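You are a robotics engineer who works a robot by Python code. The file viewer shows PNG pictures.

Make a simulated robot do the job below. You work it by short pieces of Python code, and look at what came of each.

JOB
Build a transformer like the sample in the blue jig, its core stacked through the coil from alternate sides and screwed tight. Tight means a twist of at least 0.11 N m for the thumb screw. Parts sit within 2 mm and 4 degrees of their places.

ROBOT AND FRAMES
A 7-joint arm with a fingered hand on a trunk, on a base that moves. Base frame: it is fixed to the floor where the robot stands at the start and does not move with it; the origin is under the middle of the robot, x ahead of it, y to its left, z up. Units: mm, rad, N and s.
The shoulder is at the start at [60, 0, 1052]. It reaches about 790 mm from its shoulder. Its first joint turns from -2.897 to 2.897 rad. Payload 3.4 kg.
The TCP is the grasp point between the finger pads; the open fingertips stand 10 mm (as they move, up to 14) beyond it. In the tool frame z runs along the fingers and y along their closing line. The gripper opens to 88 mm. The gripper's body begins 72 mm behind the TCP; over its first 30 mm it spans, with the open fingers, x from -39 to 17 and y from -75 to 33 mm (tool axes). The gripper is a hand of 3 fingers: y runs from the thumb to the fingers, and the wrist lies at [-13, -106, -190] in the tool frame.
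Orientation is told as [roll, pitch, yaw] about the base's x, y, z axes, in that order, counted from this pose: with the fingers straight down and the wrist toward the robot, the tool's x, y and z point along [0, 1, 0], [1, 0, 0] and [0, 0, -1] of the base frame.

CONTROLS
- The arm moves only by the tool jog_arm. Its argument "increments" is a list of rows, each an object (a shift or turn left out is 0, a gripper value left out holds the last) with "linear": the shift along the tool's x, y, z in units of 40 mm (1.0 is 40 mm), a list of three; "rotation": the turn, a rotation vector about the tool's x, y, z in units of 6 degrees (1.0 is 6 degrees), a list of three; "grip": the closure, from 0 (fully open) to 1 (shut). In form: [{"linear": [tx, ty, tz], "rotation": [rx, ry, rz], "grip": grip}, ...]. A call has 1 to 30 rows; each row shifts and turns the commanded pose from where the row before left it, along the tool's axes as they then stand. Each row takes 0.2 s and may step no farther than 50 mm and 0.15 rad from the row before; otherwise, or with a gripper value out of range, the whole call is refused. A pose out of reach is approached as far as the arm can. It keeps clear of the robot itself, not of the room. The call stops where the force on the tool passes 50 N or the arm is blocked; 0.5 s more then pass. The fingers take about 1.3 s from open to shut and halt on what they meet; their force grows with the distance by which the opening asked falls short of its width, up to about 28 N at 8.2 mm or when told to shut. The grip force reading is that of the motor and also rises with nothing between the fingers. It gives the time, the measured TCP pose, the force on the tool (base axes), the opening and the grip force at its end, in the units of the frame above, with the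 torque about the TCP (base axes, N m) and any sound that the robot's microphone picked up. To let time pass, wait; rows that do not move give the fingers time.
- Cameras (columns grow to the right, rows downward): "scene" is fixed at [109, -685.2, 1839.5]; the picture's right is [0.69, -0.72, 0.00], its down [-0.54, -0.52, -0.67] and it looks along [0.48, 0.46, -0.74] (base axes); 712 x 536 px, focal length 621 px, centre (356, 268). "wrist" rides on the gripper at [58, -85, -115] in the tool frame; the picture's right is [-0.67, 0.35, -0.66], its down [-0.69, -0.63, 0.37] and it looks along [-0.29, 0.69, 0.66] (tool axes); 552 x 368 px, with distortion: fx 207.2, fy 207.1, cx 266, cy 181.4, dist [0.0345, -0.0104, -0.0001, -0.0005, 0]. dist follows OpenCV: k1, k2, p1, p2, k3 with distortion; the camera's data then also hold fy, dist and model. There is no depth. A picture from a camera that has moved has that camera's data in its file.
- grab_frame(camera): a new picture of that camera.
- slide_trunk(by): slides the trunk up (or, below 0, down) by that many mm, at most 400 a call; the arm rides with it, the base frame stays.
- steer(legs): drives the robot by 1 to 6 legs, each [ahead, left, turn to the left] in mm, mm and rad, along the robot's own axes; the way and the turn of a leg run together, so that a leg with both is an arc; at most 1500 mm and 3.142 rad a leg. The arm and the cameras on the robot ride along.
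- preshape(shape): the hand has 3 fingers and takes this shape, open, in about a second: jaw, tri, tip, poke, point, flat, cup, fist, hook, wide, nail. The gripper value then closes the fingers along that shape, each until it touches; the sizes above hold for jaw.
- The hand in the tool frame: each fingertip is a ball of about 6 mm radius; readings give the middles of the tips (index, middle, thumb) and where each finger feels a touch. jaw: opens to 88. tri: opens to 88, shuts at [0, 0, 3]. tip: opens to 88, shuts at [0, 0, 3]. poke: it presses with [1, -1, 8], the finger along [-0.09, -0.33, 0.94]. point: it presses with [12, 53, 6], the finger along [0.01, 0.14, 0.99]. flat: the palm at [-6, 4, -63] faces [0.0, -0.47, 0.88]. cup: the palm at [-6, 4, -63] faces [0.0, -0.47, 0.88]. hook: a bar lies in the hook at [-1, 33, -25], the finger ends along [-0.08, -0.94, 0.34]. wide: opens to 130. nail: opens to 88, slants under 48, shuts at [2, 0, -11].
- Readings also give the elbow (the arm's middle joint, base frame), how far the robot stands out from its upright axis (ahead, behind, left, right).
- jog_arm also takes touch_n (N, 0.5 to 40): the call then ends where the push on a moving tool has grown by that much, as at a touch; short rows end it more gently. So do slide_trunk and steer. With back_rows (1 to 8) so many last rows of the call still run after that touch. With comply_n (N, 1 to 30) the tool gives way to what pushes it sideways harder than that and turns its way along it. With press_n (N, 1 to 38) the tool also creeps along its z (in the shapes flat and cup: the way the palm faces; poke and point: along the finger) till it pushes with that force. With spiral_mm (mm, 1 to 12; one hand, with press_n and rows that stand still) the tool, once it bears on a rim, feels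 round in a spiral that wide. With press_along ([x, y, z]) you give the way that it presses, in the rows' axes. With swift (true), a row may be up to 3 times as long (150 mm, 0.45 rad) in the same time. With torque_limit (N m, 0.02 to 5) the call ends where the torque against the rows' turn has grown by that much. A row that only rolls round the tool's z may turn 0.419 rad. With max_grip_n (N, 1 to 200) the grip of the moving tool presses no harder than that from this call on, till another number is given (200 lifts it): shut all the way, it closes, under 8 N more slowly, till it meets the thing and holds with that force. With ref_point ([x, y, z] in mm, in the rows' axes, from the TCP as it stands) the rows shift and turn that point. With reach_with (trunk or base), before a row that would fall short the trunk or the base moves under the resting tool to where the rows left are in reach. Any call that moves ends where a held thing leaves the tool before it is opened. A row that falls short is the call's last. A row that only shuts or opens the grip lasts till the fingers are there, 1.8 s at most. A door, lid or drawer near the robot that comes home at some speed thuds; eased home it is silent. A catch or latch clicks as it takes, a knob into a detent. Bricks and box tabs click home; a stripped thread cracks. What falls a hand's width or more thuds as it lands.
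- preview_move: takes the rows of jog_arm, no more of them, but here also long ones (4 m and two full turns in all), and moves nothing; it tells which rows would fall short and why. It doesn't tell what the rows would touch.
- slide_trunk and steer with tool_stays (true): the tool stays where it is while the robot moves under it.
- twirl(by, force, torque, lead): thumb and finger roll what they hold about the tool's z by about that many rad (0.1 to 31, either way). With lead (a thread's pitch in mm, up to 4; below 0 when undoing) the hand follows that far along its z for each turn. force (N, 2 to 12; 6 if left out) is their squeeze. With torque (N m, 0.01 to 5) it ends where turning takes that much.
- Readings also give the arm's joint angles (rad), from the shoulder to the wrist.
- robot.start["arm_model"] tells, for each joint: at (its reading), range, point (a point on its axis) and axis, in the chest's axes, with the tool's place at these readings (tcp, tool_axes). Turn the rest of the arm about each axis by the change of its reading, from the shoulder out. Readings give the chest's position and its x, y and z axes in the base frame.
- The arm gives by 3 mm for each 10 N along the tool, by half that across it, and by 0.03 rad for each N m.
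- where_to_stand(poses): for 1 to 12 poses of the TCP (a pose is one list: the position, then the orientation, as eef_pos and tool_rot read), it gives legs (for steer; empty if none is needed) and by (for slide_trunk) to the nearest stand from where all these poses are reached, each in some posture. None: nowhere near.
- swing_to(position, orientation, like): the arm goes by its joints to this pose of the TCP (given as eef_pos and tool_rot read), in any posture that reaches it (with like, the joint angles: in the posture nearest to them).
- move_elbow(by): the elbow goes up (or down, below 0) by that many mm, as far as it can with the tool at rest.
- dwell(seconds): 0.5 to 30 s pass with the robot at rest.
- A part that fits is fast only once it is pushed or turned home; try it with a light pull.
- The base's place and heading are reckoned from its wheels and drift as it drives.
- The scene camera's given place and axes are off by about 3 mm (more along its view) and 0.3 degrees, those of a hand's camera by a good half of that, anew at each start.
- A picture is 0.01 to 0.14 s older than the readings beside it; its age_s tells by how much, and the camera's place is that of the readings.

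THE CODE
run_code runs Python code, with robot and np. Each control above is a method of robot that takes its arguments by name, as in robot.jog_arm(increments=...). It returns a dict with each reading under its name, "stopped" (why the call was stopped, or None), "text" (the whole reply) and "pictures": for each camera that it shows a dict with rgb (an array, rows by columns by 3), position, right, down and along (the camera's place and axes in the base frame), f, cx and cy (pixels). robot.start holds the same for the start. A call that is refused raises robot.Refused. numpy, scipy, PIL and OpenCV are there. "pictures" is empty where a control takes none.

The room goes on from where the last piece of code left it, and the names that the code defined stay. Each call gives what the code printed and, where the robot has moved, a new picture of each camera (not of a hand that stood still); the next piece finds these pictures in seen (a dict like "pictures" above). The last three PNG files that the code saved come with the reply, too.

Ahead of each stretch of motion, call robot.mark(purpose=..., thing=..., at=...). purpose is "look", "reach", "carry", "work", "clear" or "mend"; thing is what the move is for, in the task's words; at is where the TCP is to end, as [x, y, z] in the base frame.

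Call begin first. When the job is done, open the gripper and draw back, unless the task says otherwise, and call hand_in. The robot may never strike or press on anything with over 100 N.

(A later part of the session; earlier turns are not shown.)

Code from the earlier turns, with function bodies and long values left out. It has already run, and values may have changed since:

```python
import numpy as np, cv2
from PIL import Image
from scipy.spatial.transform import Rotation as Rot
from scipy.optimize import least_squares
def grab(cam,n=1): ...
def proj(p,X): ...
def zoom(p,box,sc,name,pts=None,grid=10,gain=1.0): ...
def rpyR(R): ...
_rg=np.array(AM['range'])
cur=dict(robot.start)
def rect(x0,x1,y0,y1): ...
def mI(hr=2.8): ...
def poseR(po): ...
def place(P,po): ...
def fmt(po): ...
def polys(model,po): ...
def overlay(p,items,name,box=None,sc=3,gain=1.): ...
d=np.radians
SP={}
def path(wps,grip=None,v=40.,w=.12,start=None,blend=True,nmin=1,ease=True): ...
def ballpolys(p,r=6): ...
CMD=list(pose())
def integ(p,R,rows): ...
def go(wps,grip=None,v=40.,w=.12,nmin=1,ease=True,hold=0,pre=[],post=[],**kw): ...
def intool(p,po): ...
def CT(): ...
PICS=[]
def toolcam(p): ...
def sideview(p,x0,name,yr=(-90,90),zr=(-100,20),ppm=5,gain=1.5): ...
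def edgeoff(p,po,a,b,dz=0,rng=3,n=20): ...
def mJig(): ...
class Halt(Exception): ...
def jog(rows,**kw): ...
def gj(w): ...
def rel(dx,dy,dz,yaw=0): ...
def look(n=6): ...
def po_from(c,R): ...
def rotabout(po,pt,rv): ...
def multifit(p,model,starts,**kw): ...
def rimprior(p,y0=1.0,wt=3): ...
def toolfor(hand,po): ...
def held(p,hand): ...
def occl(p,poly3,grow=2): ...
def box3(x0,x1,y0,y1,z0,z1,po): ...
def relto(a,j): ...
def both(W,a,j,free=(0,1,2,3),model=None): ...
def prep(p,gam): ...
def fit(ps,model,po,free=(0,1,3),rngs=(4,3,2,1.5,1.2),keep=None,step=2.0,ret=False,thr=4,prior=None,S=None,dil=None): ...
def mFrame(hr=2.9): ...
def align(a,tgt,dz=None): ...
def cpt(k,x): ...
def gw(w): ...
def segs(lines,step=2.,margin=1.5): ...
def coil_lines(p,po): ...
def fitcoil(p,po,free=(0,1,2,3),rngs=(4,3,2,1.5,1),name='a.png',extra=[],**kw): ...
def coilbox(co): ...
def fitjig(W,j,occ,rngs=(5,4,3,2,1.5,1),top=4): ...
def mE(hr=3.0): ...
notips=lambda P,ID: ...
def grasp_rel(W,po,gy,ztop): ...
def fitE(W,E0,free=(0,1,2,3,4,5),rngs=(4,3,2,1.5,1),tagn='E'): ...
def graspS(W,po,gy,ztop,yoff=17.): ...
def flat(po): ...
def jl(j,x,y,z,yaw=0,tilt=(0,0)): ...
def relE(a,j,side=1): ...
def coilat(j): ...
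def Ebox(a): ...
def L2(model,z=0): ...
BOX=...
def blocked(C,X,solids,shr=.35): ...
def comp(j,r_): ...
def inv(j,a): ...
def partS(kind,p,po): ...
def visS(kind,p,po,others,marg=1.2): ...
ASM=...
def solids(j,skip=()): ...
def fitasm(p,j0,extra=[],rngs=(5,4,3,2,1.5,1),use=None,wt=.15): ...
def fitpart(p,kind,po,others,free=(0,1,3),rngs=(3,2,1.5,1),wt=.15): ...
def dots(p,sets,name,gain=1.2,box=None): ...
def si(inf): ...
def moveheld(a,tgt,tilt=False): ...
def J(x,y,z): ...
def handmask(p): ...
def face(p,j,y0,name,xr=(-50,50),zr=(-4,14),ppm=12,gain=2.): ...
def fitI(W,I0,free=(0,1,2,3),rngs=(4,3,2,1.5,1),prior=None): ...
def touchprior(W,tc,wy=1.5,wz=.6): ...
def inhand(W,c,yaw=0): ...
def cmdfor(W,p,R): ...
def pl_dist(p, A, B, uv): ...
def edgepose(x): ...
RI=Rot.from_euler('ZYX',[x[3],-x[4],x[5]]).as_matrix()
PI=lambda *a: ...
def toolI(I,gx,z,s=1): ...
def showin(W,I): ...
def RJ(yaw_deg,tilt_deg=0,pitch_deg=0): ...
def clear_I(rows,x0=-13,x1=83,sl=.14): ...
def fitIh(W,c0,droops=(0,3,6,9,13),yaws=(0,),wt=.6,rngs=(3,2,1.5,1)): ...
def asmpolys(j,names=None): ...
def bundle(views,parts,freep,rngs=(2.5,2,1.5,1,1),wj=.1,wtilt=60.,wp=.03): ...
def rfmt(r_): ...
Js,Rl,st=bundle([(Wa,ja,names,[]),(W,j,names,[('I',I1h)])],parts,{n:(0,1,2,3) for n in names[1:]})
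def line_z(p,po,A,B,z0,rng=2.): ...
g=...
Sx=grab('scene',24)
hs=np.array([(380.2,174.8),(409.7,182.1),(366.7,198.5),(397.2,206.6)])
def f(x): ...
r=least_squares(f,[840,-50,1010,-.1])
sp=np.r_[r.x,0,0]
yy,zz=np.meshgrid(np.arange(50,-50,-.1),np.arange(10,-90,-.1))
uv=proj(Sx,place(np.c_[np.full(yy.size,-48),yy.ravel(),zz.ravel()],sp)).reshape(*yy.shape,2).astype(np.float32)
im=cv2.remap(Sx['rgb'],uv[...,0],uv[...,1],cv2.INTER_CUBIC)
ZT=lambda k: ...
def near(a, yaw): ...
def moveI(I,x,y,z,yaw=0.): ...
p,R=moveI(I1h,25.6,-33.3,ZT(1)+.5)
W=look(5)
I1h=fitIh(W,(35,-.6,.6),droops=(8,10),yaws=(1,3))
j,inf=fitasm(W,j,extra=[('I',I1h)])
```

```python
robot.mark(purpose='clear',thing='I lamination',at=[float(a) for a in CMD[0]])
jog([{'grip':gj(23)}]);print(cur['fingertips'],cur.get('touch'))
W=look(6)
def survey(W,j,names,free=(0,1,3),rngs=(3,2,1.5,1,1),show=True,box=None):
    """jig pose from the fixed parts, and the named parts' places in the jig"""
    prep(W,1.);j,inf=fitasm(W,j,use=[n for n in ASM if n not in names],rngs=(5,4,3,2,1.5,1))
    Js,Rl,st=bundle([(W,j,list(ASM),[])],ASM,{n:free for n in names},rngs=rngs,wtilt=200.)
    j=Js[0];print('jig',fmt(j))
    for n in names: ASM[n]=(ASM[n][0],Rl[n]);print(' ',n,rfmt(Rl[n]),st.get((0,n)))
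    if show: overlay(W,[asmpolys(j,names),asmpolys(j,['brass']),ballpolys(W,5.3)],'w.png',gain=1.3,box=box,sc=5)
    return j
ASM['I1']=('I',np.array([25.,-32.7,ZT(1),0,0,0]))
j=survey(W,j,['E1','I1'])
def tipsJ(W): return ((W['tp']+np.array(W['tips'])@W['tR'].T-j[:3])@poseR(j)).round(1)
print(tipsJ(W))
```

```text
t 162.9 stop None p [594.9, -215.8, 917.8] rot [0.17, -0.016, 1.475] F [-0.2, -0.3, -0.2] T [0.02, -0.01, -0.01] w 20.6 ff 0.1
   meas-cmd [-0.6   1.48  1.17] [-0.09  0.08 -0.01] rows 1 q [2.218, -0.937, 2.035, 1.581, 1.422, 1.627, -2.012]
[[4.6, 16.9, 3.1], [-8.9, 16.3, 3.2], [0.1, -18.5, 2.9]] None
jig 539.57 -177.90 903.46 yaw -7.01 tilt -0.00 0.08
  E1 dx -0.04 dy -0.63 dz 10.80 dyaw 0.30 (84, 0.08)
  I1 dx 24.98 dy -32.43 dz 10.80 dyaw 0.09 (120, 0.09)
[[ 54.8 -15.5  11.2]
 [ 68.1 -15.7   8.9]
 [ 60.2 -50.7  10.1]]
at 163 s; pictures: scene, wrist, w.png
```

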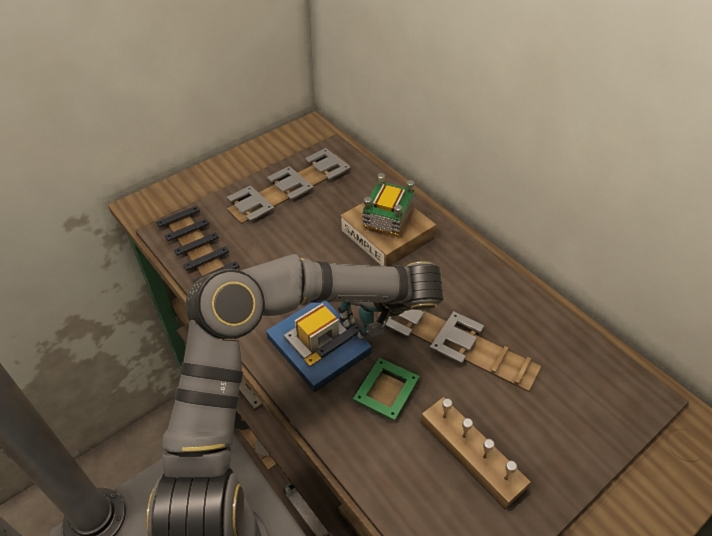

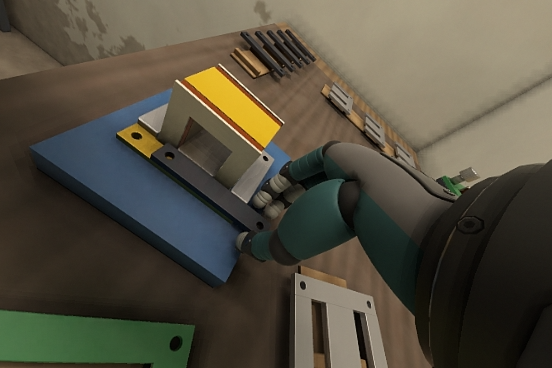

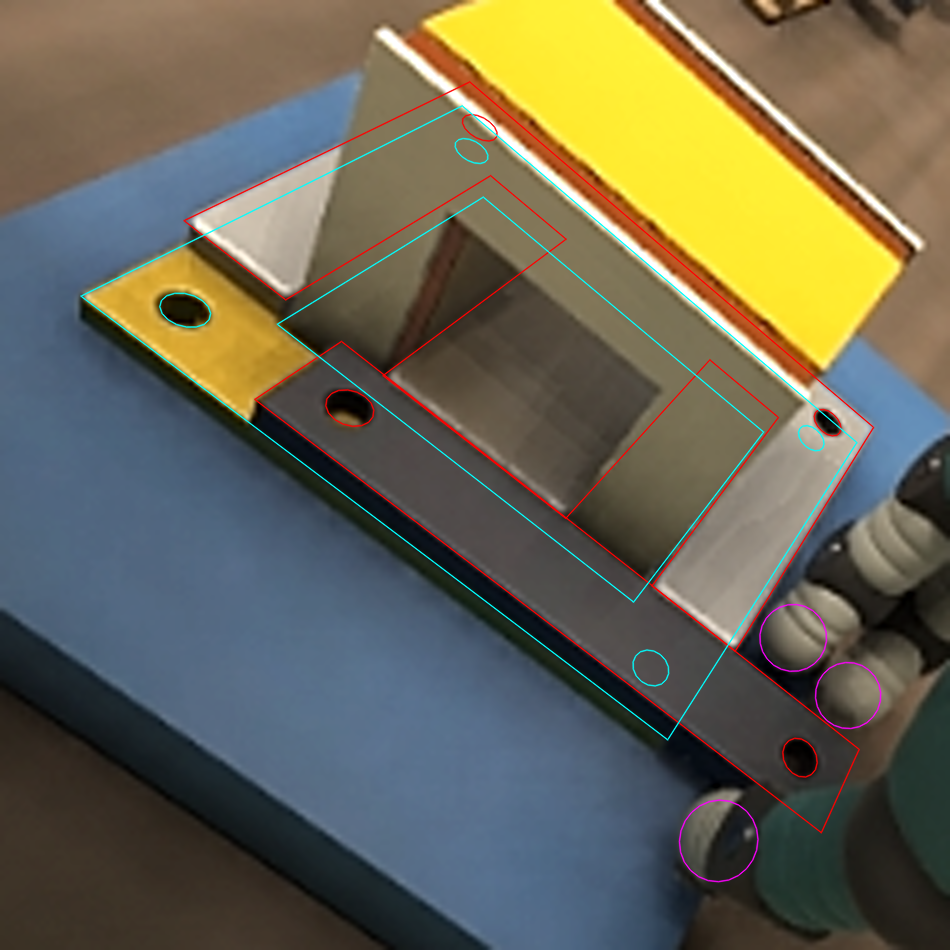

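```python
def dJ(dx,dy,dz=0): return CMD[0]+poseR(flat(j))@[dx,dy,dz]
t=tipsJ(W)[0];R=CMD[1]
w1=dJ(83-t[0],-.5,-1);w2=dJ(83-t[0],-31.2-t[1],9-t[2]);w3=dJ(80-t[0],-31.2-t[1],9-t[2]);w4=dJ(65-t[0],-31.2-t[1],9-t[2])
robot.mark(purpose='work',thing='I lamination',at=[float(a) for a in dJ(53-t[0],-31.2-t[1],9-t[2])])
go([(w1,R,6),(w2,R,2),(w3,R)],v=14)
go([(w4,R)],v=5,touch_n=3);print(cur.get('touch'))
W=look(6);ASM['I1'][1][0]=12.
j=survey(W,j,['E1','I1'],rngs=(5,4,3,2,1.5,1));print(tipsJ(W))
```

```text
t 164.3 stop None p [618.4, -235.5, 914.8] rot [0.17, -0.016, 1.473] F [-0.2, 0.2, 0.1] T [0.01, -0.02, -0.01] w 20.4 ff 0.0
   meas-cmd [-0.2   0.44  0.37] [-0.09  0.08 -0.12] rows 5 q [2.337, -1.002, 2.065, 1.443, 1.438, 1.665, -1.997]
t 165.7 stop None p [603.5, -234.6, 914.1] rot [0.17, -0.016, 1.475] F [0.3, 0.0, -0.4] T [0.01, 0.01, -0.01] w 20.4 ff 0.0
   meas-cmd [-0.21 -0.49 -0.33] [-0.09  0.08 -0.01] rows 5 q [2.283, -0.965, 2.046, 1.534, 1.422, 1.651, -2.03]
None
jig 538.82 -177.90 904.17 yaw -6.98 tilt 0.04 0.08
  E1 dx -0.06 dy -0.64 dz 10.80 dyaw 0.19 (110, 0.1)
  I1 dx 12.51 dy -33.00 dz 10.80 dyaw 0.47 (135, 0.11)
[[ 65.7 -31.1   8.4]
 [ 78.2 -30.7   5.7]
 [ 71.1 -66.4   7.3]]
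at 166 s; pictures: scene, wrist, w.png
```

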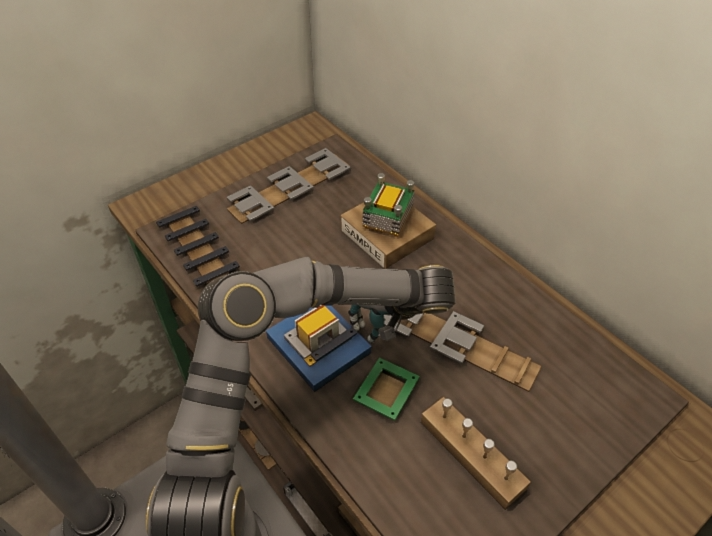

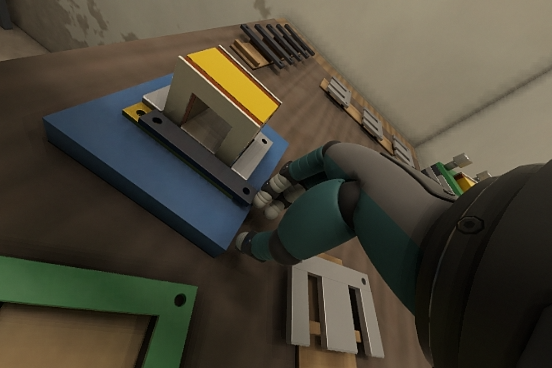

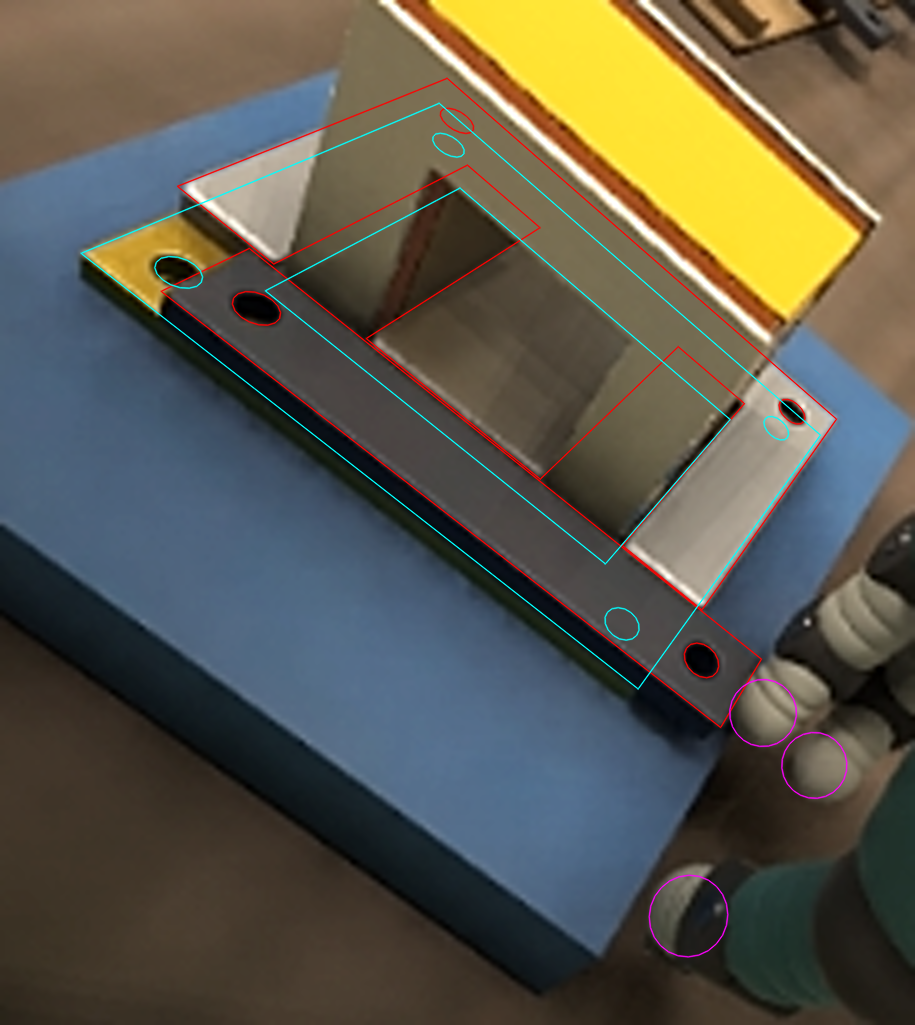

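```python
go([(dJ(-12.3,-.3,.3),CMD[1])],v=5,touch_n=3);print(cur.get('touch'))
W=look(6);ASM['I1'][1][0]=.2
j=survey(W,j,['E1','I1'],rngs=(3,2,1.5,1,1));print(tipsJ(W))
```

```text
t 167.0 stop None p [591.9, -231.7, 915.5] rot [0.168, -0.016, 1.475] F [-0.5, -0.1, 0.1] T [0.03, 0.04, -0.01] w 20.4 ff 0.1
   meas-cmd [0.44 1.21 0.77] [-0.1  -0.03 -0.01] rows 4 q [2.239, -0.935, 2.028, 1.6, 1.412, 1.641, -2.051]
None
jig 538.41 -178.57 903.72 yaw -6.97 tilt 0.05 0.07
  E1 dx -0.03 dy -0.68 dz 10.80 dyaw 0.32 (86, 0.11)
  I1 dx 0.64 dy -33.70 dz 10.80 dyaw 1.08 (135, 0.09)
[[ 53.7 -30.7   9.1]
 [ 66.2 -30.3   6.5]
 [ 59.1 -66.    8. ]]
at 167 s; pictures: scene, wrist, w.png
```

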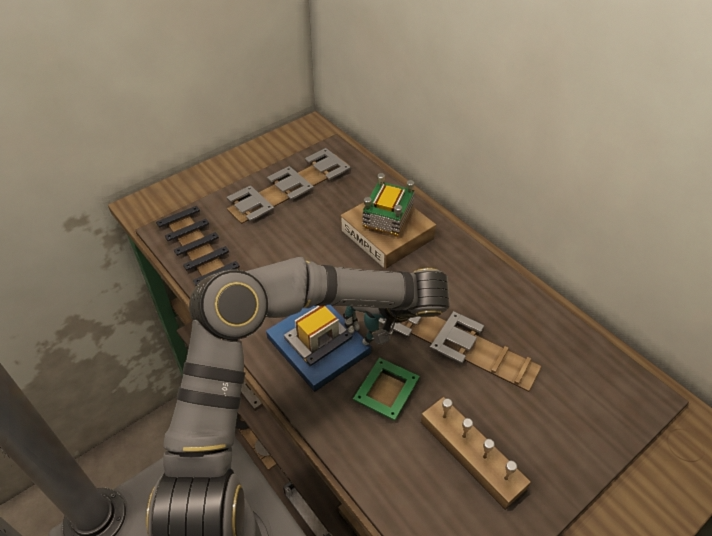

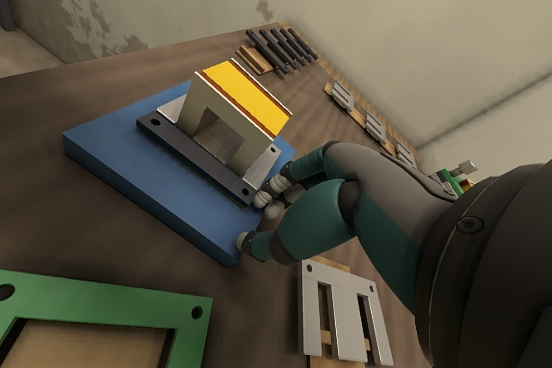

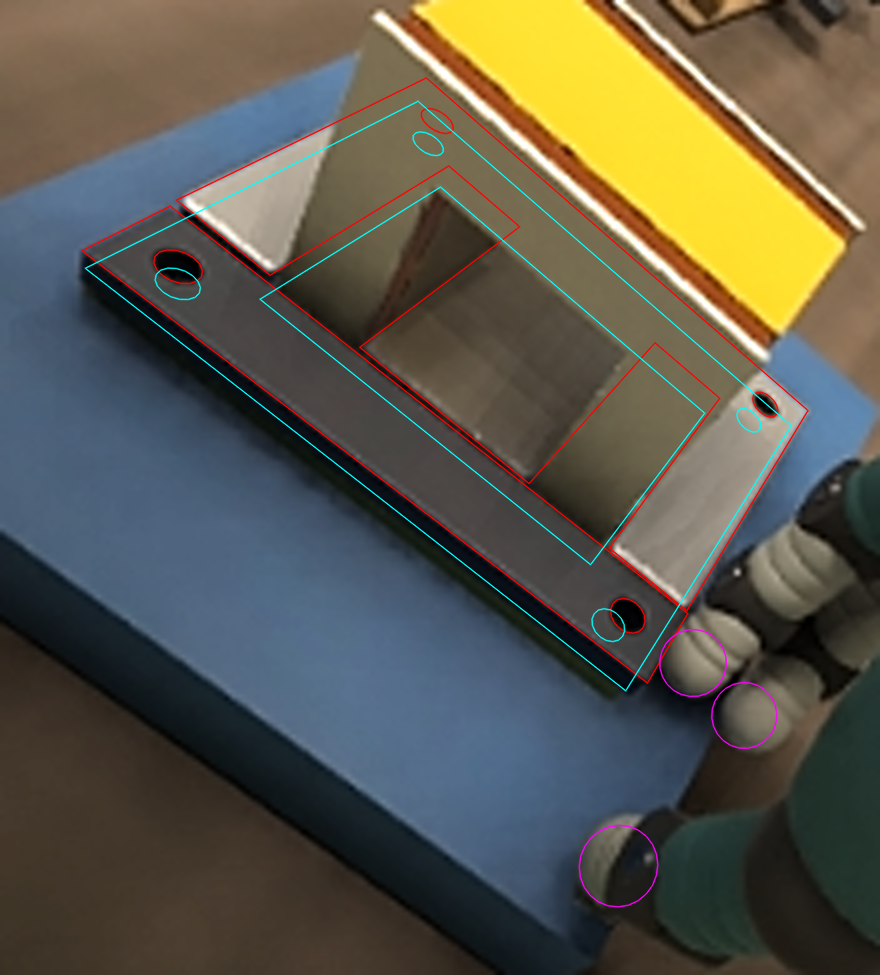

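```python
go([(dJ(-.9,-.2,0),CMD[1])],v=5)
W=look(6);ASM['I1'][1][0]=-.2
j=survey(W,j,['E1','I1'],rngs=(2,1.5,1,1),show=False);print(tipsJ(W))
jf=flat(j);j=jf
tI=np.array([4.8,16.6,3.1])
def tipat(x,y,z,R,t): return J(x,y,z)-R@t
R2=RJ(0);p2=tipat(-10,-50.5,8.6,R2,tI)
wps=[(dJ(5,-3,4),CMD[1],5),(J(58,-62,24),RJ(75,6),20),(J(10,-66,24),RJ(30,2),25),(p2+[0,-4,8],RJ(0),8),(p2,R2)]
rows=path(wps,v=30,w=.14,start=tuple(CMD));print(len(rows),robot.preview_move(increments=rows)['text'])
def handpts(w):
    k=np.clip((w/2+6-12)/42,0,1.45);yt=-(w/2+7);yf=w/2+5
    segs_=[([0,yt,3],[0,-23-27*k,-14-7*k],7,9),([0,-23-27*k,-14-7*k],[0,-24-12*k,-38],9,11),([0,-24-12*k,-38],[0,-15-6*k,-53],11,15.5),([0,-15-6*k,-53],[0,-12,-70],15.5,15)]
    for x0,x1 in((5,8),(-9,-11)): segs_+=[([x0,yf,3],[x1,42+14*k,-27],5.2,9),([x1,42+14*k,-27],[x1,40,-58],9,11)]
    return np.array([np.r_[np.array(a)*(1-t)+np.array(b)*t,r0*(1-t)+r1*t] for a,b,r0,r1 in segs_ for t in np.linspace(0,1,6)])
def gaps(rows,w,top):
    H=handpts(w);out=[]
    for p,R in integ(CMD[0],CMD[1],rows):
        L=(p+H[:,:3]@R.T-j[:3])@poseR(j);g=lambda a,b,c:(np.linalg.norm(np.c_[np.maximum(abs(L[:,0])-a,0),np.maximum(abs(L[:,1])-b,0),np.maximum(L[:,2]-c,0)],axis=1)-H[:,3]).min()
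        out.append((*((p-j[:3])@poseR(j)),g(31,23.5,56),g(48,40,top),g(65,75,0)))
    print('tcp xyz | gap to coil, stack, jig');print(np.round(out).astype(int).T)
gaps(rows,21,11)
```

```text
t 168.2 stop None p [589.2, -231.3, 914.9] rot [0.17, -0.016, 1.473] F [1.1, -1.4, 0.4] T [0.02, -0.01, -0.03] w 20.4 ff 0.0
   meas-cmd [-1.34  1.7   0.17] [-0.09  0.08 -0.12] rows 1 q [2.234, -0.932, 2.026, 1.611, 1.41, 1.639, -2.054]
jig 539.22 -178.89 903.82 yaw -7.06 tilt 0.02 0.11
  E1 dx 0.02 dy -0.66 dz 10.80 dyaw 0.20 (77, 0.08)
  I1 dx -1.10 dy -33.73 dz 10.80 dyaw 1.36 (135, 0.09)
[[ 52.1 -30.6   9. ]
 [ 65.4 -29.8   7.1]
 [ 57.5 -65.9   7.9]]
14 every row is in reach
fingertips at the last pose, as now bent (base frame): [[523.0, -227.0, 913.0], [521.0, -241.0, 913.0], [487.0, -228.0, 913.0]]
tcp xyz | gap to coil, stack, jig
[[ 62  60  55  48  41  33  25  17   8   0  -9 -18 -25 -27]
 [-52 -57 -61 -62 -63 -64 -65 -65 -65 -64 -62 -61 -59 -55]
 [ 16  20  23  24  24  24  24  24  23  23  22  21  19  12]
 [ 19  21  21  19  16  14  12  10   9   9  12  15  17  14]
 [  4   6   6   7   7   8   9  10  10  11  11  10   9   4]
 [  6  10  13  14  14  14  14  14  13  13  12  11   9   2]]
at 168 s; pictures: scene, wrist
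```

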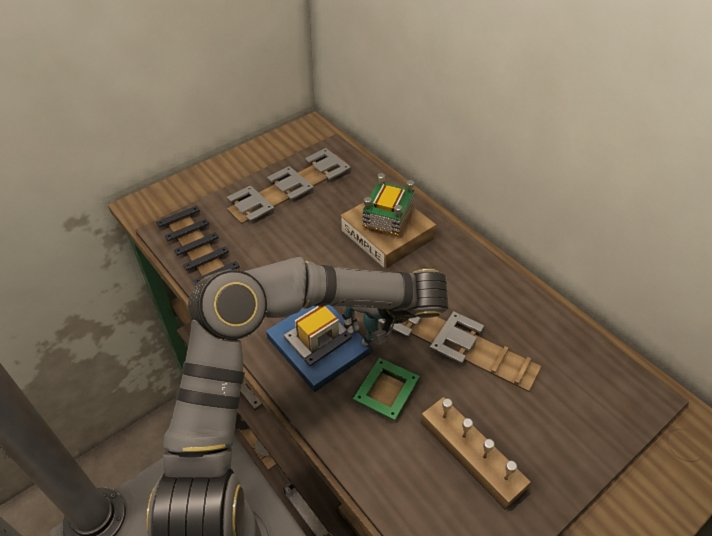

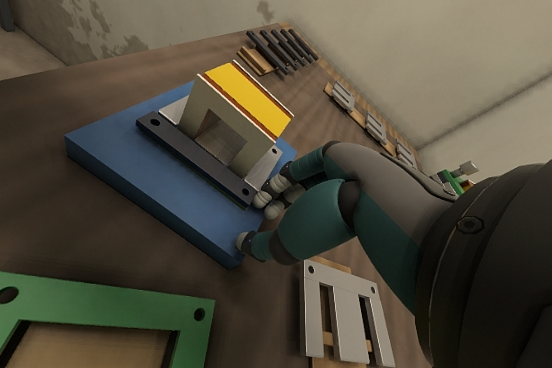

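```python
tT=np.array([0,-25.5,2.6]);tI=np.array([5.2,24,2.9])
R2=RJ(-23,7);p2=tipat(-59.5,-33.5,8.6,R2,tT);print(((p2+R2@tI-j[:3])@poseR(j)).round(1))
wps=[(dJ(5,-3,5),CMD[1],5),(J(56,-63,25),RJ(72,7),20),(J(0,-66,26),RJ(15,7),30),(p2+poseR(j)@[-1,-3,13],RJ(-21,7),8),(p2,R2)]
rows=path(wps,grip=(gj(38),7),v=30,w=.145,start=tuple(CMD));print(len(rows),robot.preview_move(increments=rows)['text'])
gaps(rows,38,11)
```

```text
[-11.9 -48.1   8.9]
16 would fall short: row 12, 13, 14, 15 (row 12: the arm would meet the robot's body; short by 8.0 mm and 0.14 rad; another posture of the arm reaches the last pose; with reach_with the robot looks for a place from which the rows are in reach)
fingertips at the last pose, as now bent (base frame): [[515.0, -221.0, 913.0], [508.0, -233.0, 911.0], [481.0, -207.0, 912.0]]
tcp xyz | gap to coil, stack, jig
[[ 61  59  54  48  41  33  25  17   9   1  -7 -15 -23 -31 -36 -36]
 [-52 -57 -61 -63 -64 -64 -65 -65 -64 -63 -61 -58 -54 -50 -46 -44]
 [ 17  21  23  25  25  25  26  26  26  26  26  25  25  24  21  11]
 [ 19  22  22  21  19  17  16  15  16  17  18  21  23  22  21  16]
 [  4   7   8   7   7   7   8   9  10  11  12  12   8   7   7   3]
 [  7  13  15  15  16  16  16  16  16  16  16  15  15  14  11   1]]
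at 168 s; pictures: scene, wrist
```

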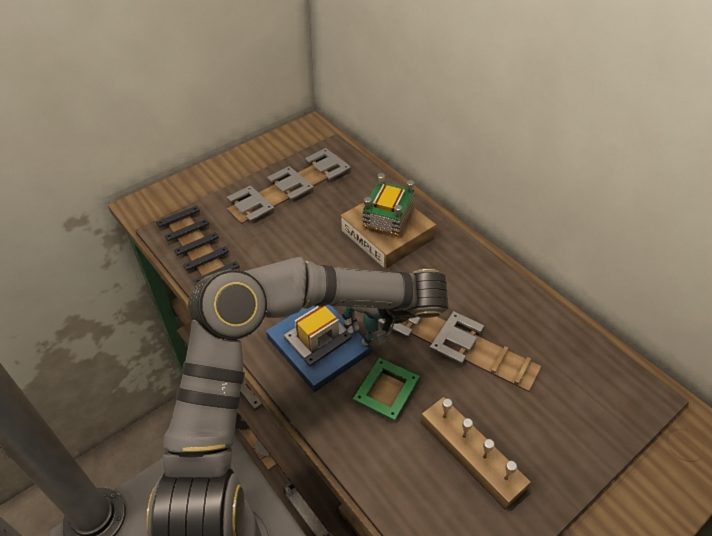

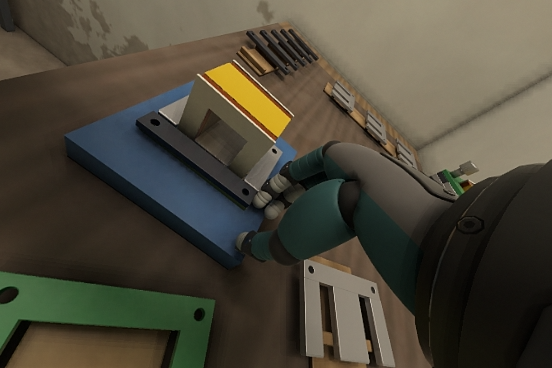

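```python
tT=np.array([0,-25.5,2.6]);tI=np.array([5.2,24,2.9]);tM=np.array([-9,24,2.9])
R2=RJ(180-10,-4);p2=tipat(-57,-32,8.4,R2,tM)
for t in(tT,tI,tM): print(((p2+R2@t-j[:3])@poseR(j)).round(1))
wps=[(dJ(5,-3,5),CMD[1],5),(J(56,-63,25),RJ(105,5),20),(J(0,-66,26),RJ(150,-2),30),(p2+poseR(j)@[-1,-3,13],RJ(168,-4),8),(p2,R2)]
rows=path(wps,grip=(gj(38),7),v=30,w=.145,start=tuple(CMD));print(len(rows),robot.preview_move(increments=rows)['text'])
gaps(rows,38,11)
print(_rg, cur['joint angles'])
```

```text
[ -9.8 -49.5   8.1]
[-59.5 -46.    7.4]
[-57.  -32.    8.4]
12 every row is in reach
fingertips at the last pose, as now bent (base frame): [[481.0, -218.0, 911.0], [485.0, -205.0, 912.0], [517.0, -224.0, 912.0]]
tcp xyz | gap to coil, stack, jig
[[ 61  57  50  41  32  22  12   1 -11 -26 -35 -35]
 [-53 -59 -62 -64 -64 -65 -64 -63 -60 -53 -48 -45]
 [ 18  22  24  25  25  26  26  26  25  24  20  11]
 [ 14   3  -9  -9  -9  -9  -6  -3   8  15  20  14]
 [  2   4   5   6   6   7   7   7   7   6   6   3]
 [  8  13  16  17  17  17  16  15  15  14  10   1]]
[[-2.86234  2.86234]
 [-1.46608  2.05949]
 [-2.56563  2.56563]
 [ 0.03491  2.56563]
 [-2.86234  2.86234]
 [-2.00713  2.00713]
 [-3.00197  3.00197]] [2.234, -0.932, 2.026, 1.611, 1.41, 1.639, -2.054]
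at 168 s; pictures: scene, wrist
```

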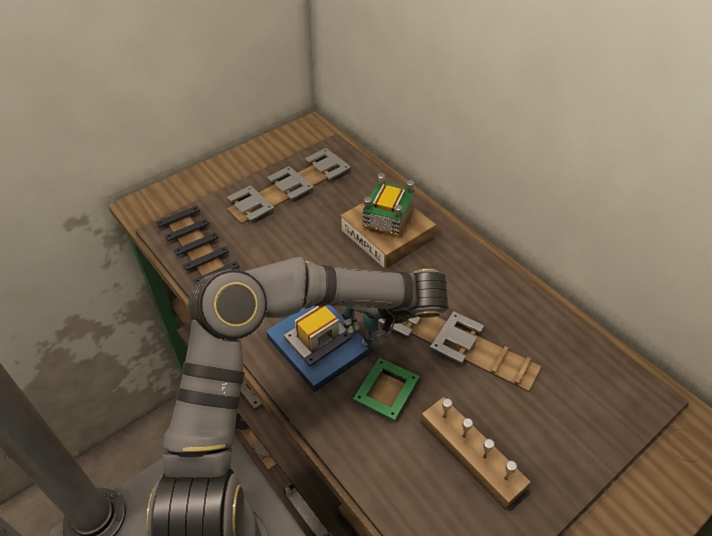

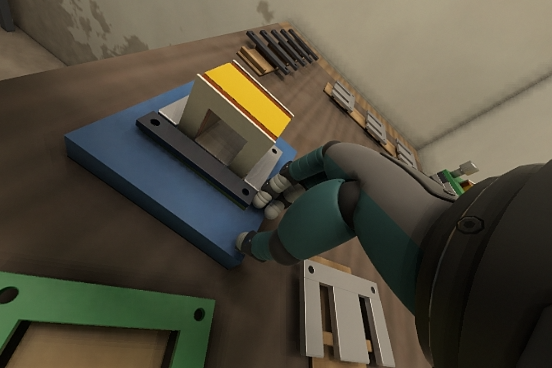

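```python
p2=tipat(-56.5,-33.5,8.4,R2,tM)
wps=[(dJ(6,-8,5),CMD[1],8),(J(55,-92,24),RJ(112,4),25),(J(-5,-84,26),RJ(155,-2),30),(p2+poseR(j)@[-1,-4,13],RJ(168,-4),8),(p2,R2)]
rows=path(wps,grip=(gj(38),6),v=30,w=.145,start=tuple(CMD));tx=robot.preview_move(increments=rows)['text'];print(len(rows),tx)
gaps(rows,30,11)
robot.mark(purpose='work',thing='I lamination',at=[float(a) for a in p2])
if tx.startswith('every'):
    jog(rows)
    W=look(6);j=flat(survey(W,j,['E1','I1']));print(tipsJ(W),cur['fingertips'])
```

```text
12 every row is in reach
fingertips at the last pose, as now bent (base frame): [[481.0, -220.0, 912.0], [485.0, -206.0, 913.0], [517.0, -226.0, 912.0]]
tcp xyz | gap to coil, stack, jig
[[ 62  60  55  47  38  27  16   4  -8 -24 -35 -34]
 [-59 -73 -83 -88 -89 -88 -86 -83 -77 -63 -50 -47]
 [ 17  20  22  24  24  25  25  25  25  25  20  11]
 [ 16   7  10  11  13  15  17  18  20  22  20  15]
 [  3  10  17  20  22  23  23  22  19   9   3  -1]
 [  7  11  13  15  16  17  17  17  17  15  10   1]]
t 171.1 stop None p [498.2, -221.2, 914.8] rot [-0.071, 0.004, 2.85] F [0.3, 0.8, -0.1] T [0.01, 0.02, 0.0] w 35.8 ff 0.0
   meas-cmd [-1.09 -0.18  0.32] [-0.   -0.24  0.35] rows 12 q [2.264, -0.618, 2.47, 1.691, 0.625, 1.616, -3.012]
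jig 538.58 -177.48 903.37 yaw -6.96 tilt -0.08 -0.14
  E1 dx 0.21 dy -0.63 dz 10.80 dyaw 0.30 (34, 0.11)
  I1 dx -1.21 dy -33.77 dz 10.80 dyaw 1.32 (82, 0.15)
[[-59.4 -49.2   7.3]
 [-57.  -34.7   8.2]
 [ -7.7 -52.6   8.3]] [[5.8, 25.1, 3.3], [-8.9, 25.2, 3.5], [0.4, -26.4, 2.9]]
at 171 s; pictures: scene, wrist, w.png
```

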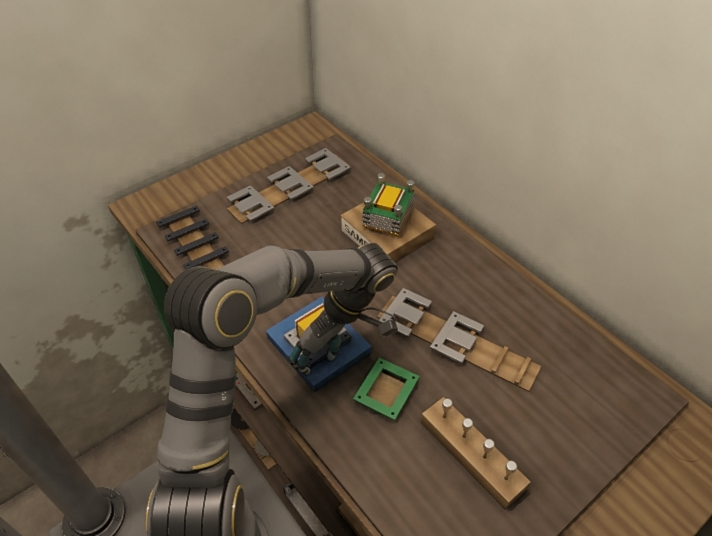

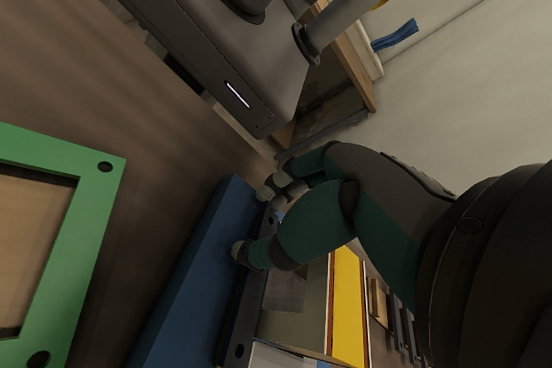

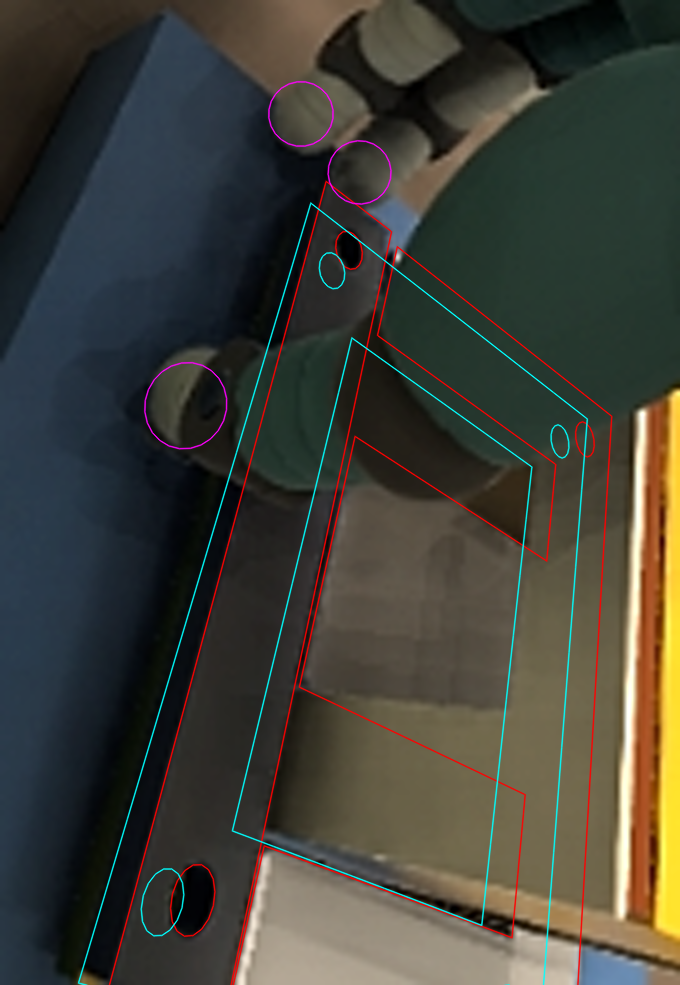

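```python
go([(dJ(0,5.0,0),CMD[1])],v=2.5,ease=False)
W=look(8);ASM['I1'][1][[1,3]]=[-33,d(.5)];j=flat(survey(W,j,['E1','I1']));print(tipsJ(W),cur['fingertips'],cur.get('touch'))
```

```text
t 172.1 stop None p [498.7, -215.0, 914.6] rot [-0.071, 0.004, 2.848] F [1.1, -0.2, -0.3] T [0.01, 0.0, -0.06] w 36.0 ff 0.0
   meas-cmd [-1.19  1.05  0.12] [-0.   -0.24  0.23] rows 3 q [2.257, -0.625, 2.471, 1.681, 0.634, 1.616, -3.0]
jig 538.30 -178.13 903.63 yaw -6.91 tilt -0.13 -0.15
  E1 dx 0.21 dy -0.69 dz 10.80 dyaw 0.36 (31, 0.1)
  I1 dx -1.52 dy -32.25 dz 10.80 dyaw 0.08 (89, 0.12)
[[-59.2 -43.4   7.1]
 [-56.8 -29.    7.9]
 [ -8.5 -47.8   7.4]] [[5.8, 25.1, 3.3], [-8.9, 25.2, 3.5], [1.4, -25.6, 3.4]] [None, None, [-5.3, -25.8, 3.7]]
at 172 s; pictures: scene, wrist, w.png
```

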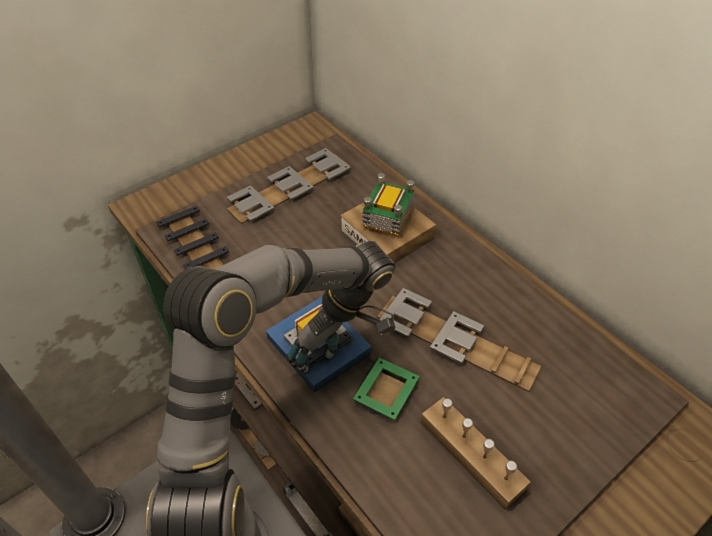

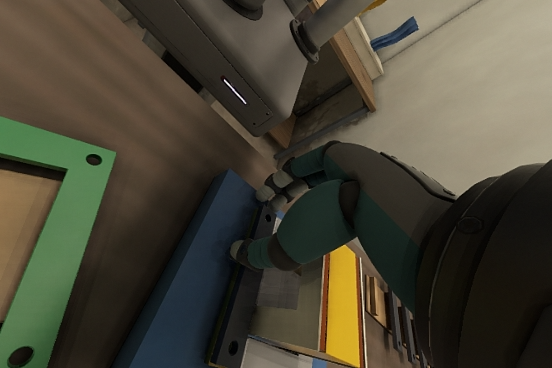

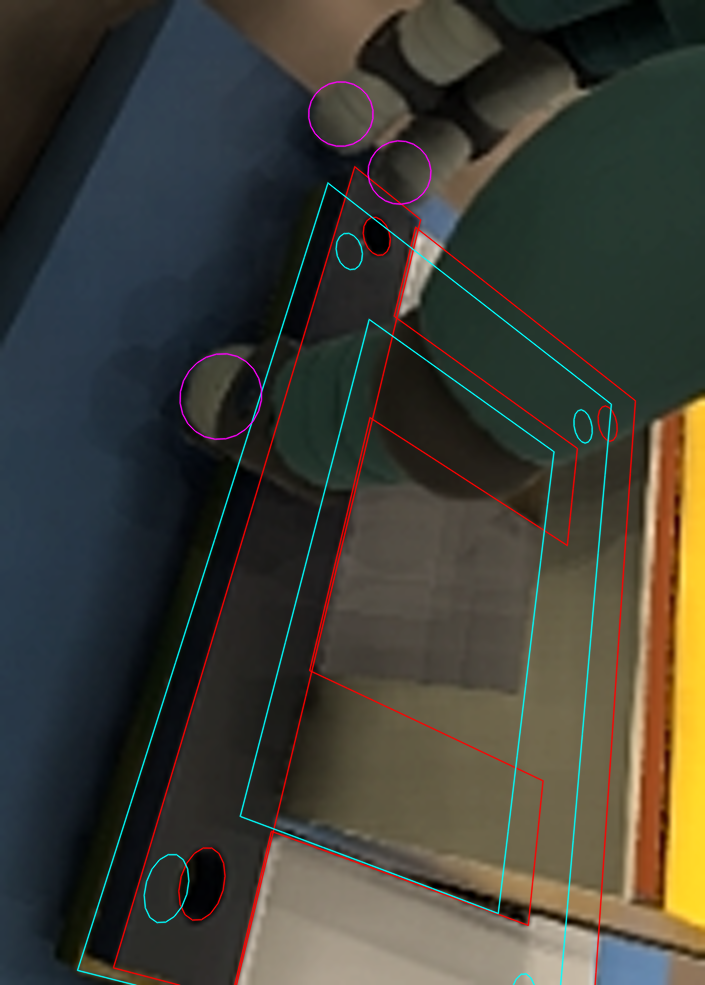

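```python
W=look(20);prep(W,.6)
zoom(W,(195,290,300,368),11,'w2.png',gain=3.2,grid=10)
zoom(W,(235,185,305,255),13,'w3.png',gain=3.2,grid=10)
for g in(.6,1.):
    prep(W,g)
    Js,Rl,st=bundle([(W,j,list(ASM),[])],ASM,{'I1':(0,1,3)},rngs=(1.5,1,1),wtilt=200.);print(fmt(Js[0]),rfmt(Rl['I1']),st)
    Js,Rl,st=bundle([(W,j,list(ASM),[])],ASM,{'I1':(0,1,2,3)},rngs=(1.5,1,1),wtilt=200.);print(fmt(Js[0]),rfmt(Rl['I1']))
```

```text
538.30 -178.15 903.66 yaw -6.91 tilt -0.11 -0.14 dx -1.46 dy -32.26 dz 10.80 dyaw 0.09 {(0, 'jig'): (75, 0.08), (0, 'coil'): (175, 0.23), (0, 'E1'): (31, 0.1), (0, 'I1'): (92, 0.12)}
538.30 -178.15 903.65 yaw -6.91 tilt -0.11 -0.14 dx -1.46 dy -32.30 dz 10.85 dyaw 0.09
538.30 -178.13 903.63 yaw -6.91 tilt -0.13 -0.14 dx -1.53 dy -32.25 dz 10.80 dyaw 0.09 {(0, 'jig'): (75, 0.08), (0, 'coil'): (173, 0.23), (0, 'E1'): (31, 0.11), (0, 'I1'): (90, 0.13)}
538.30 -178.13 903.63 yaw -6.91 tilt -0.13 -0.15 dx -1.47 dy -32.34 dz 10.92 dyaw 0.09
at 172 s; pictures: w2.png, w3.png
```

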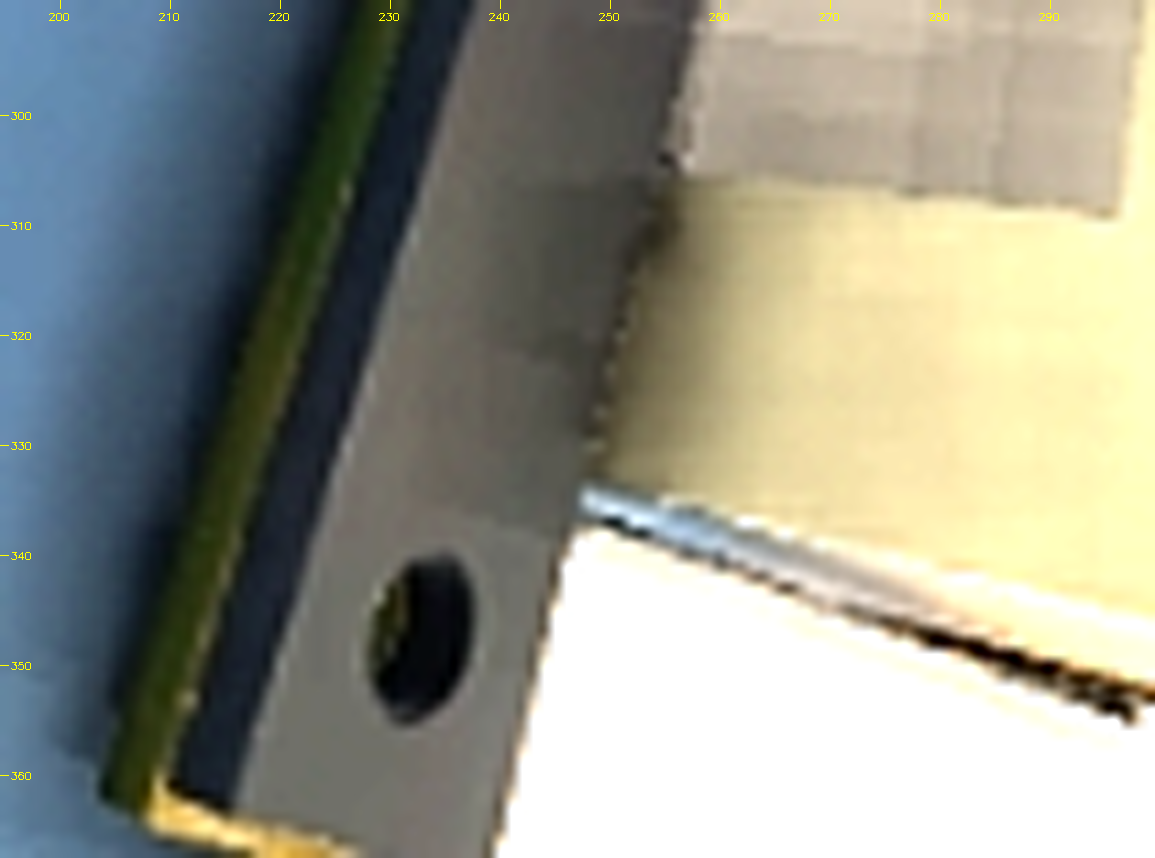

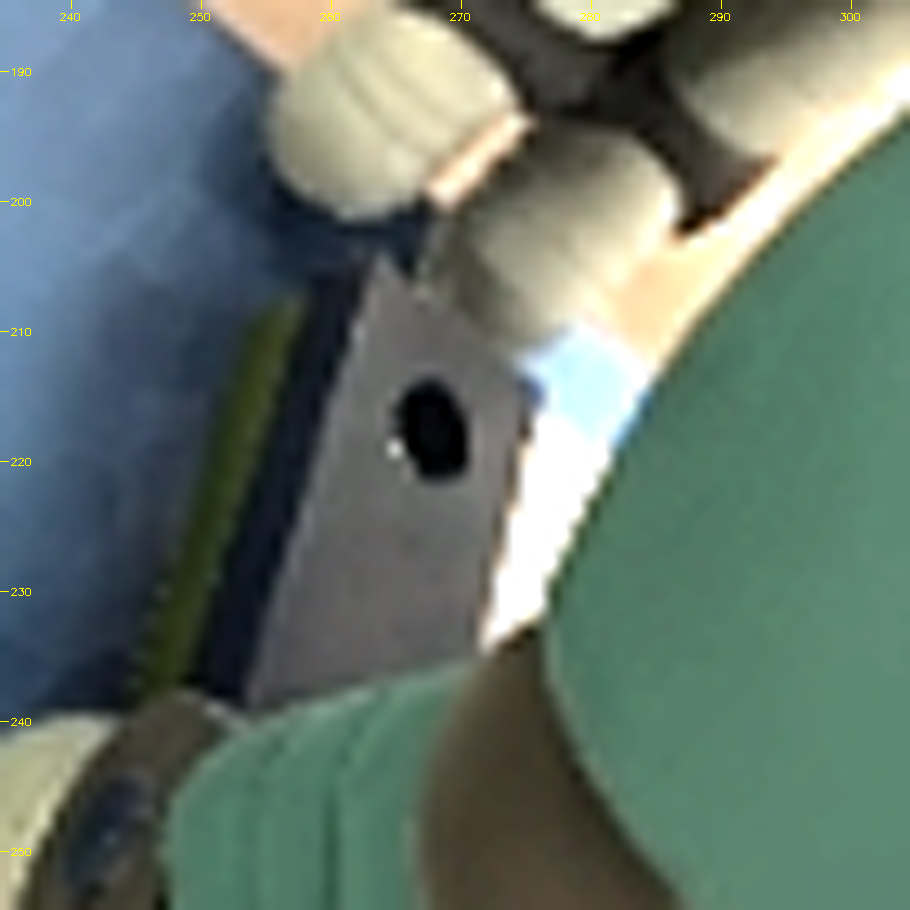

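```python
go([(dJ(0,-2.6,0),CMD[1])],v=3,ease=False)
W=look(8);j=flat(survey(W,j,['I1'],show=False));t=tipsJ(W);print(t,cur['fingertips'])
need=(-.33-48-5.1)-t[1][0];print('tip travel',need)
wa=38-2*(need-.4);print(wa)
jog([{'grip':gj(wa)}])
W=look(8);j=flat(survey(W,j,['I1'],show=False));print(tipsJ(W),cur['fingertips'],cur.get('touch'))
```

```text
t 172.7 stop None p [497.4, -217.3, 917.0] rot [-0.071, 0.004, 2.848] F [-0.1, -0.6, -0.2] T [-0.01, 0.01, -0.01] w 38.0 ff 0.1
   meas-cmd [-2.18  1.33  2.52] [-0.   -0.24  0.23] rows 1 q [2.26, -0.623, 2.47, 1.684, 0.632, 1.616, -3.007]
jig 538.09 -178.40 903.74 yaw -6.95 tilt -0.11 -0.15
  I1 dx -1.35 dy -32.23 dz 10.80 dyaw 0.12 (78, 0.11)
[[-59.  -45.8   6.9]
 [-56.6 -31.3   7.8]
 [ -7.6 -48.3   9.5]] [[5.8, 25.1, 3.3], [-8.9, 25.2, 3.5], [-0.7, -26.0, 1.4]]
tip travel 3.1700000000000017
32.459999999999994
t 173.9 stop None p [497.4, -217.8, 916.9] rot [-0.071, 0.004, 2.848] F [-0.3, -0.3, -0.3] T [0.01, -0.01, -0.03] w 32.5 ff 0.1
   meas-cmd [-2.18  0.83  2.42] [-0.   -0.24  0.23] rows 1 q [2.26, -0.623, 2.468, 1.684, 0.632, 1.616, -3.007]
jig 538.15 -177.89 903.88 yaw -6.96 tilt -0.10 -0.14
  I1 dx 1.00 dy -32.33 dz 10.80 dyaw 0.32 (75, 0.09)
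[[-55.6 -46.7   7.4]
 [-53.7 -32.2   8. ]
 [-10.7 -48.2   9.2]] [[5.6, 21.7, 2.7], [-9.0, 22.3, 3.2], [-0.7, -22.8, 1.6]] None
at 174 s; pictures: scene, wrist
```

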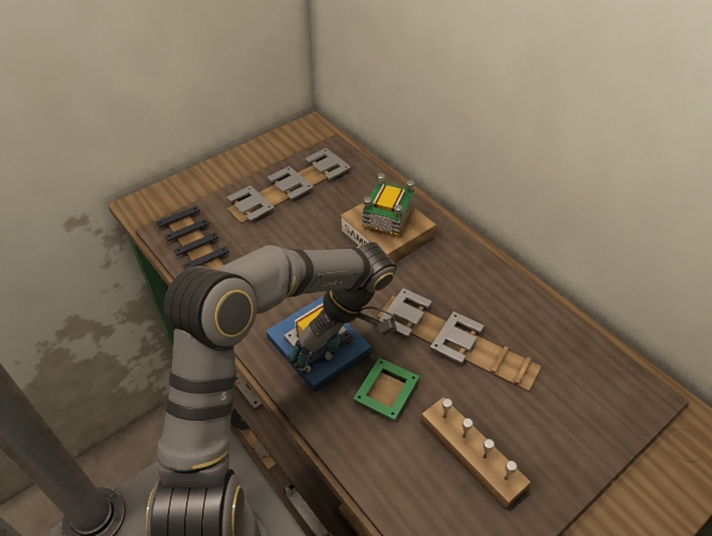

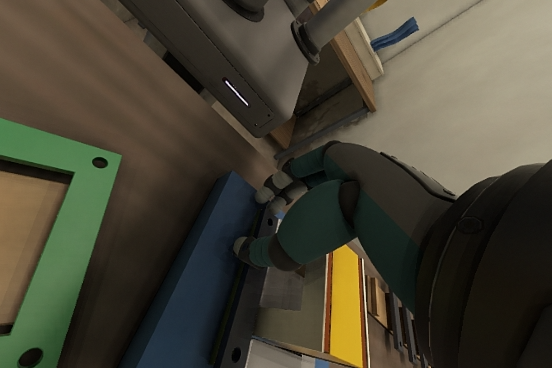

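```python
tI=np.array([5.3,21.7,2.9]);R2=RJ(90,5);p2=tipat(57.5,-32,6.6,R2,tI)
wps=[(dJ(-2,-4,9),CMD[1],5),(J(-10,-80,25),RJ(155,-2),30),(J(52,-90,24),RJ(115,4),25),(p2+poseR(j)@[4,-8,10],RJ(92,5),8),(p2,R2)]
rows=path(wps,v=32,w=.145,start=tuple(CMD));tx=robot.preview_move(increments=rows)['text'];print(len(rows),tx)
gaps(rows,32,11)
robot.mark(purpose='mend',thing='I lamination',at=[float(a) for a in p2])
if tx.startswith('every'):
    jog(rows)
    W=look(8);j=flat(survey(W,j,['E1','I1']));print(tipsJ(W),cur['fingertips'],cur.get('touch'))
```

```text
12 every row is in reach
fingertips at the last pose, as now bent (base frame): [[591.0, -216.0, 911.0], [605.0, -217.0, 910.0], [591.0, -261.0, 911.0]]
tcp xyz | gap to coil, stack, jig
[[-31 -18  -6   7  19  31  42  51  58  64  66  63]
 [-54 -69 -77 -82 -85 -86 -87 -84 -78 -68 -60 -54]
 [ 20  23  24  25  25  24  24  23  22  20  16   9]
 [ 20  23  16  14  13  11   9  11   7  12  19  17]
 [  2  11  17  20  20  20  19  16  14   8   7   4]
 [ 10  13  16  17  16  16  15  14  13  12   9  -1]]
t 176.8 stop None p [593.0, -237.7, 914.2] rot [0.089, 0.001, 1.454] F [0.4, -0.4, -0.1] T [0.01, 0.04, -0.01] w 32.7 ff 0.0
   meas-cmd [-1.21  1.13  1.3 ] [-0.05  0.11  0.27] rows 12 q [2.26, -0.806, 2.126, 1.684, 1.321, 1.468, -2.094]
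jig 539.73 -178.13 903.49 yaw -6.98 tilt 0.04 0.12
  E1 dx -0.06 dy -0.58 dz 10.80 dyaw 0.35 (104, 0.11)
  I1 dx 1.49 dy -32.55 dz 10.80 dyaw 0.45 (135, 0.09)
[[ 55.5 -32.    7.2]
 [ 70.  -31.3   5.4]
 [ 62.1 -76.4   7.8]] [[5.6, 21.7, 2.7], [-9.0, 22.3, 3.2], [-0.7, -22.8, 1.6]] None
at 177 s; pictures: scene, wrist, w.png
```

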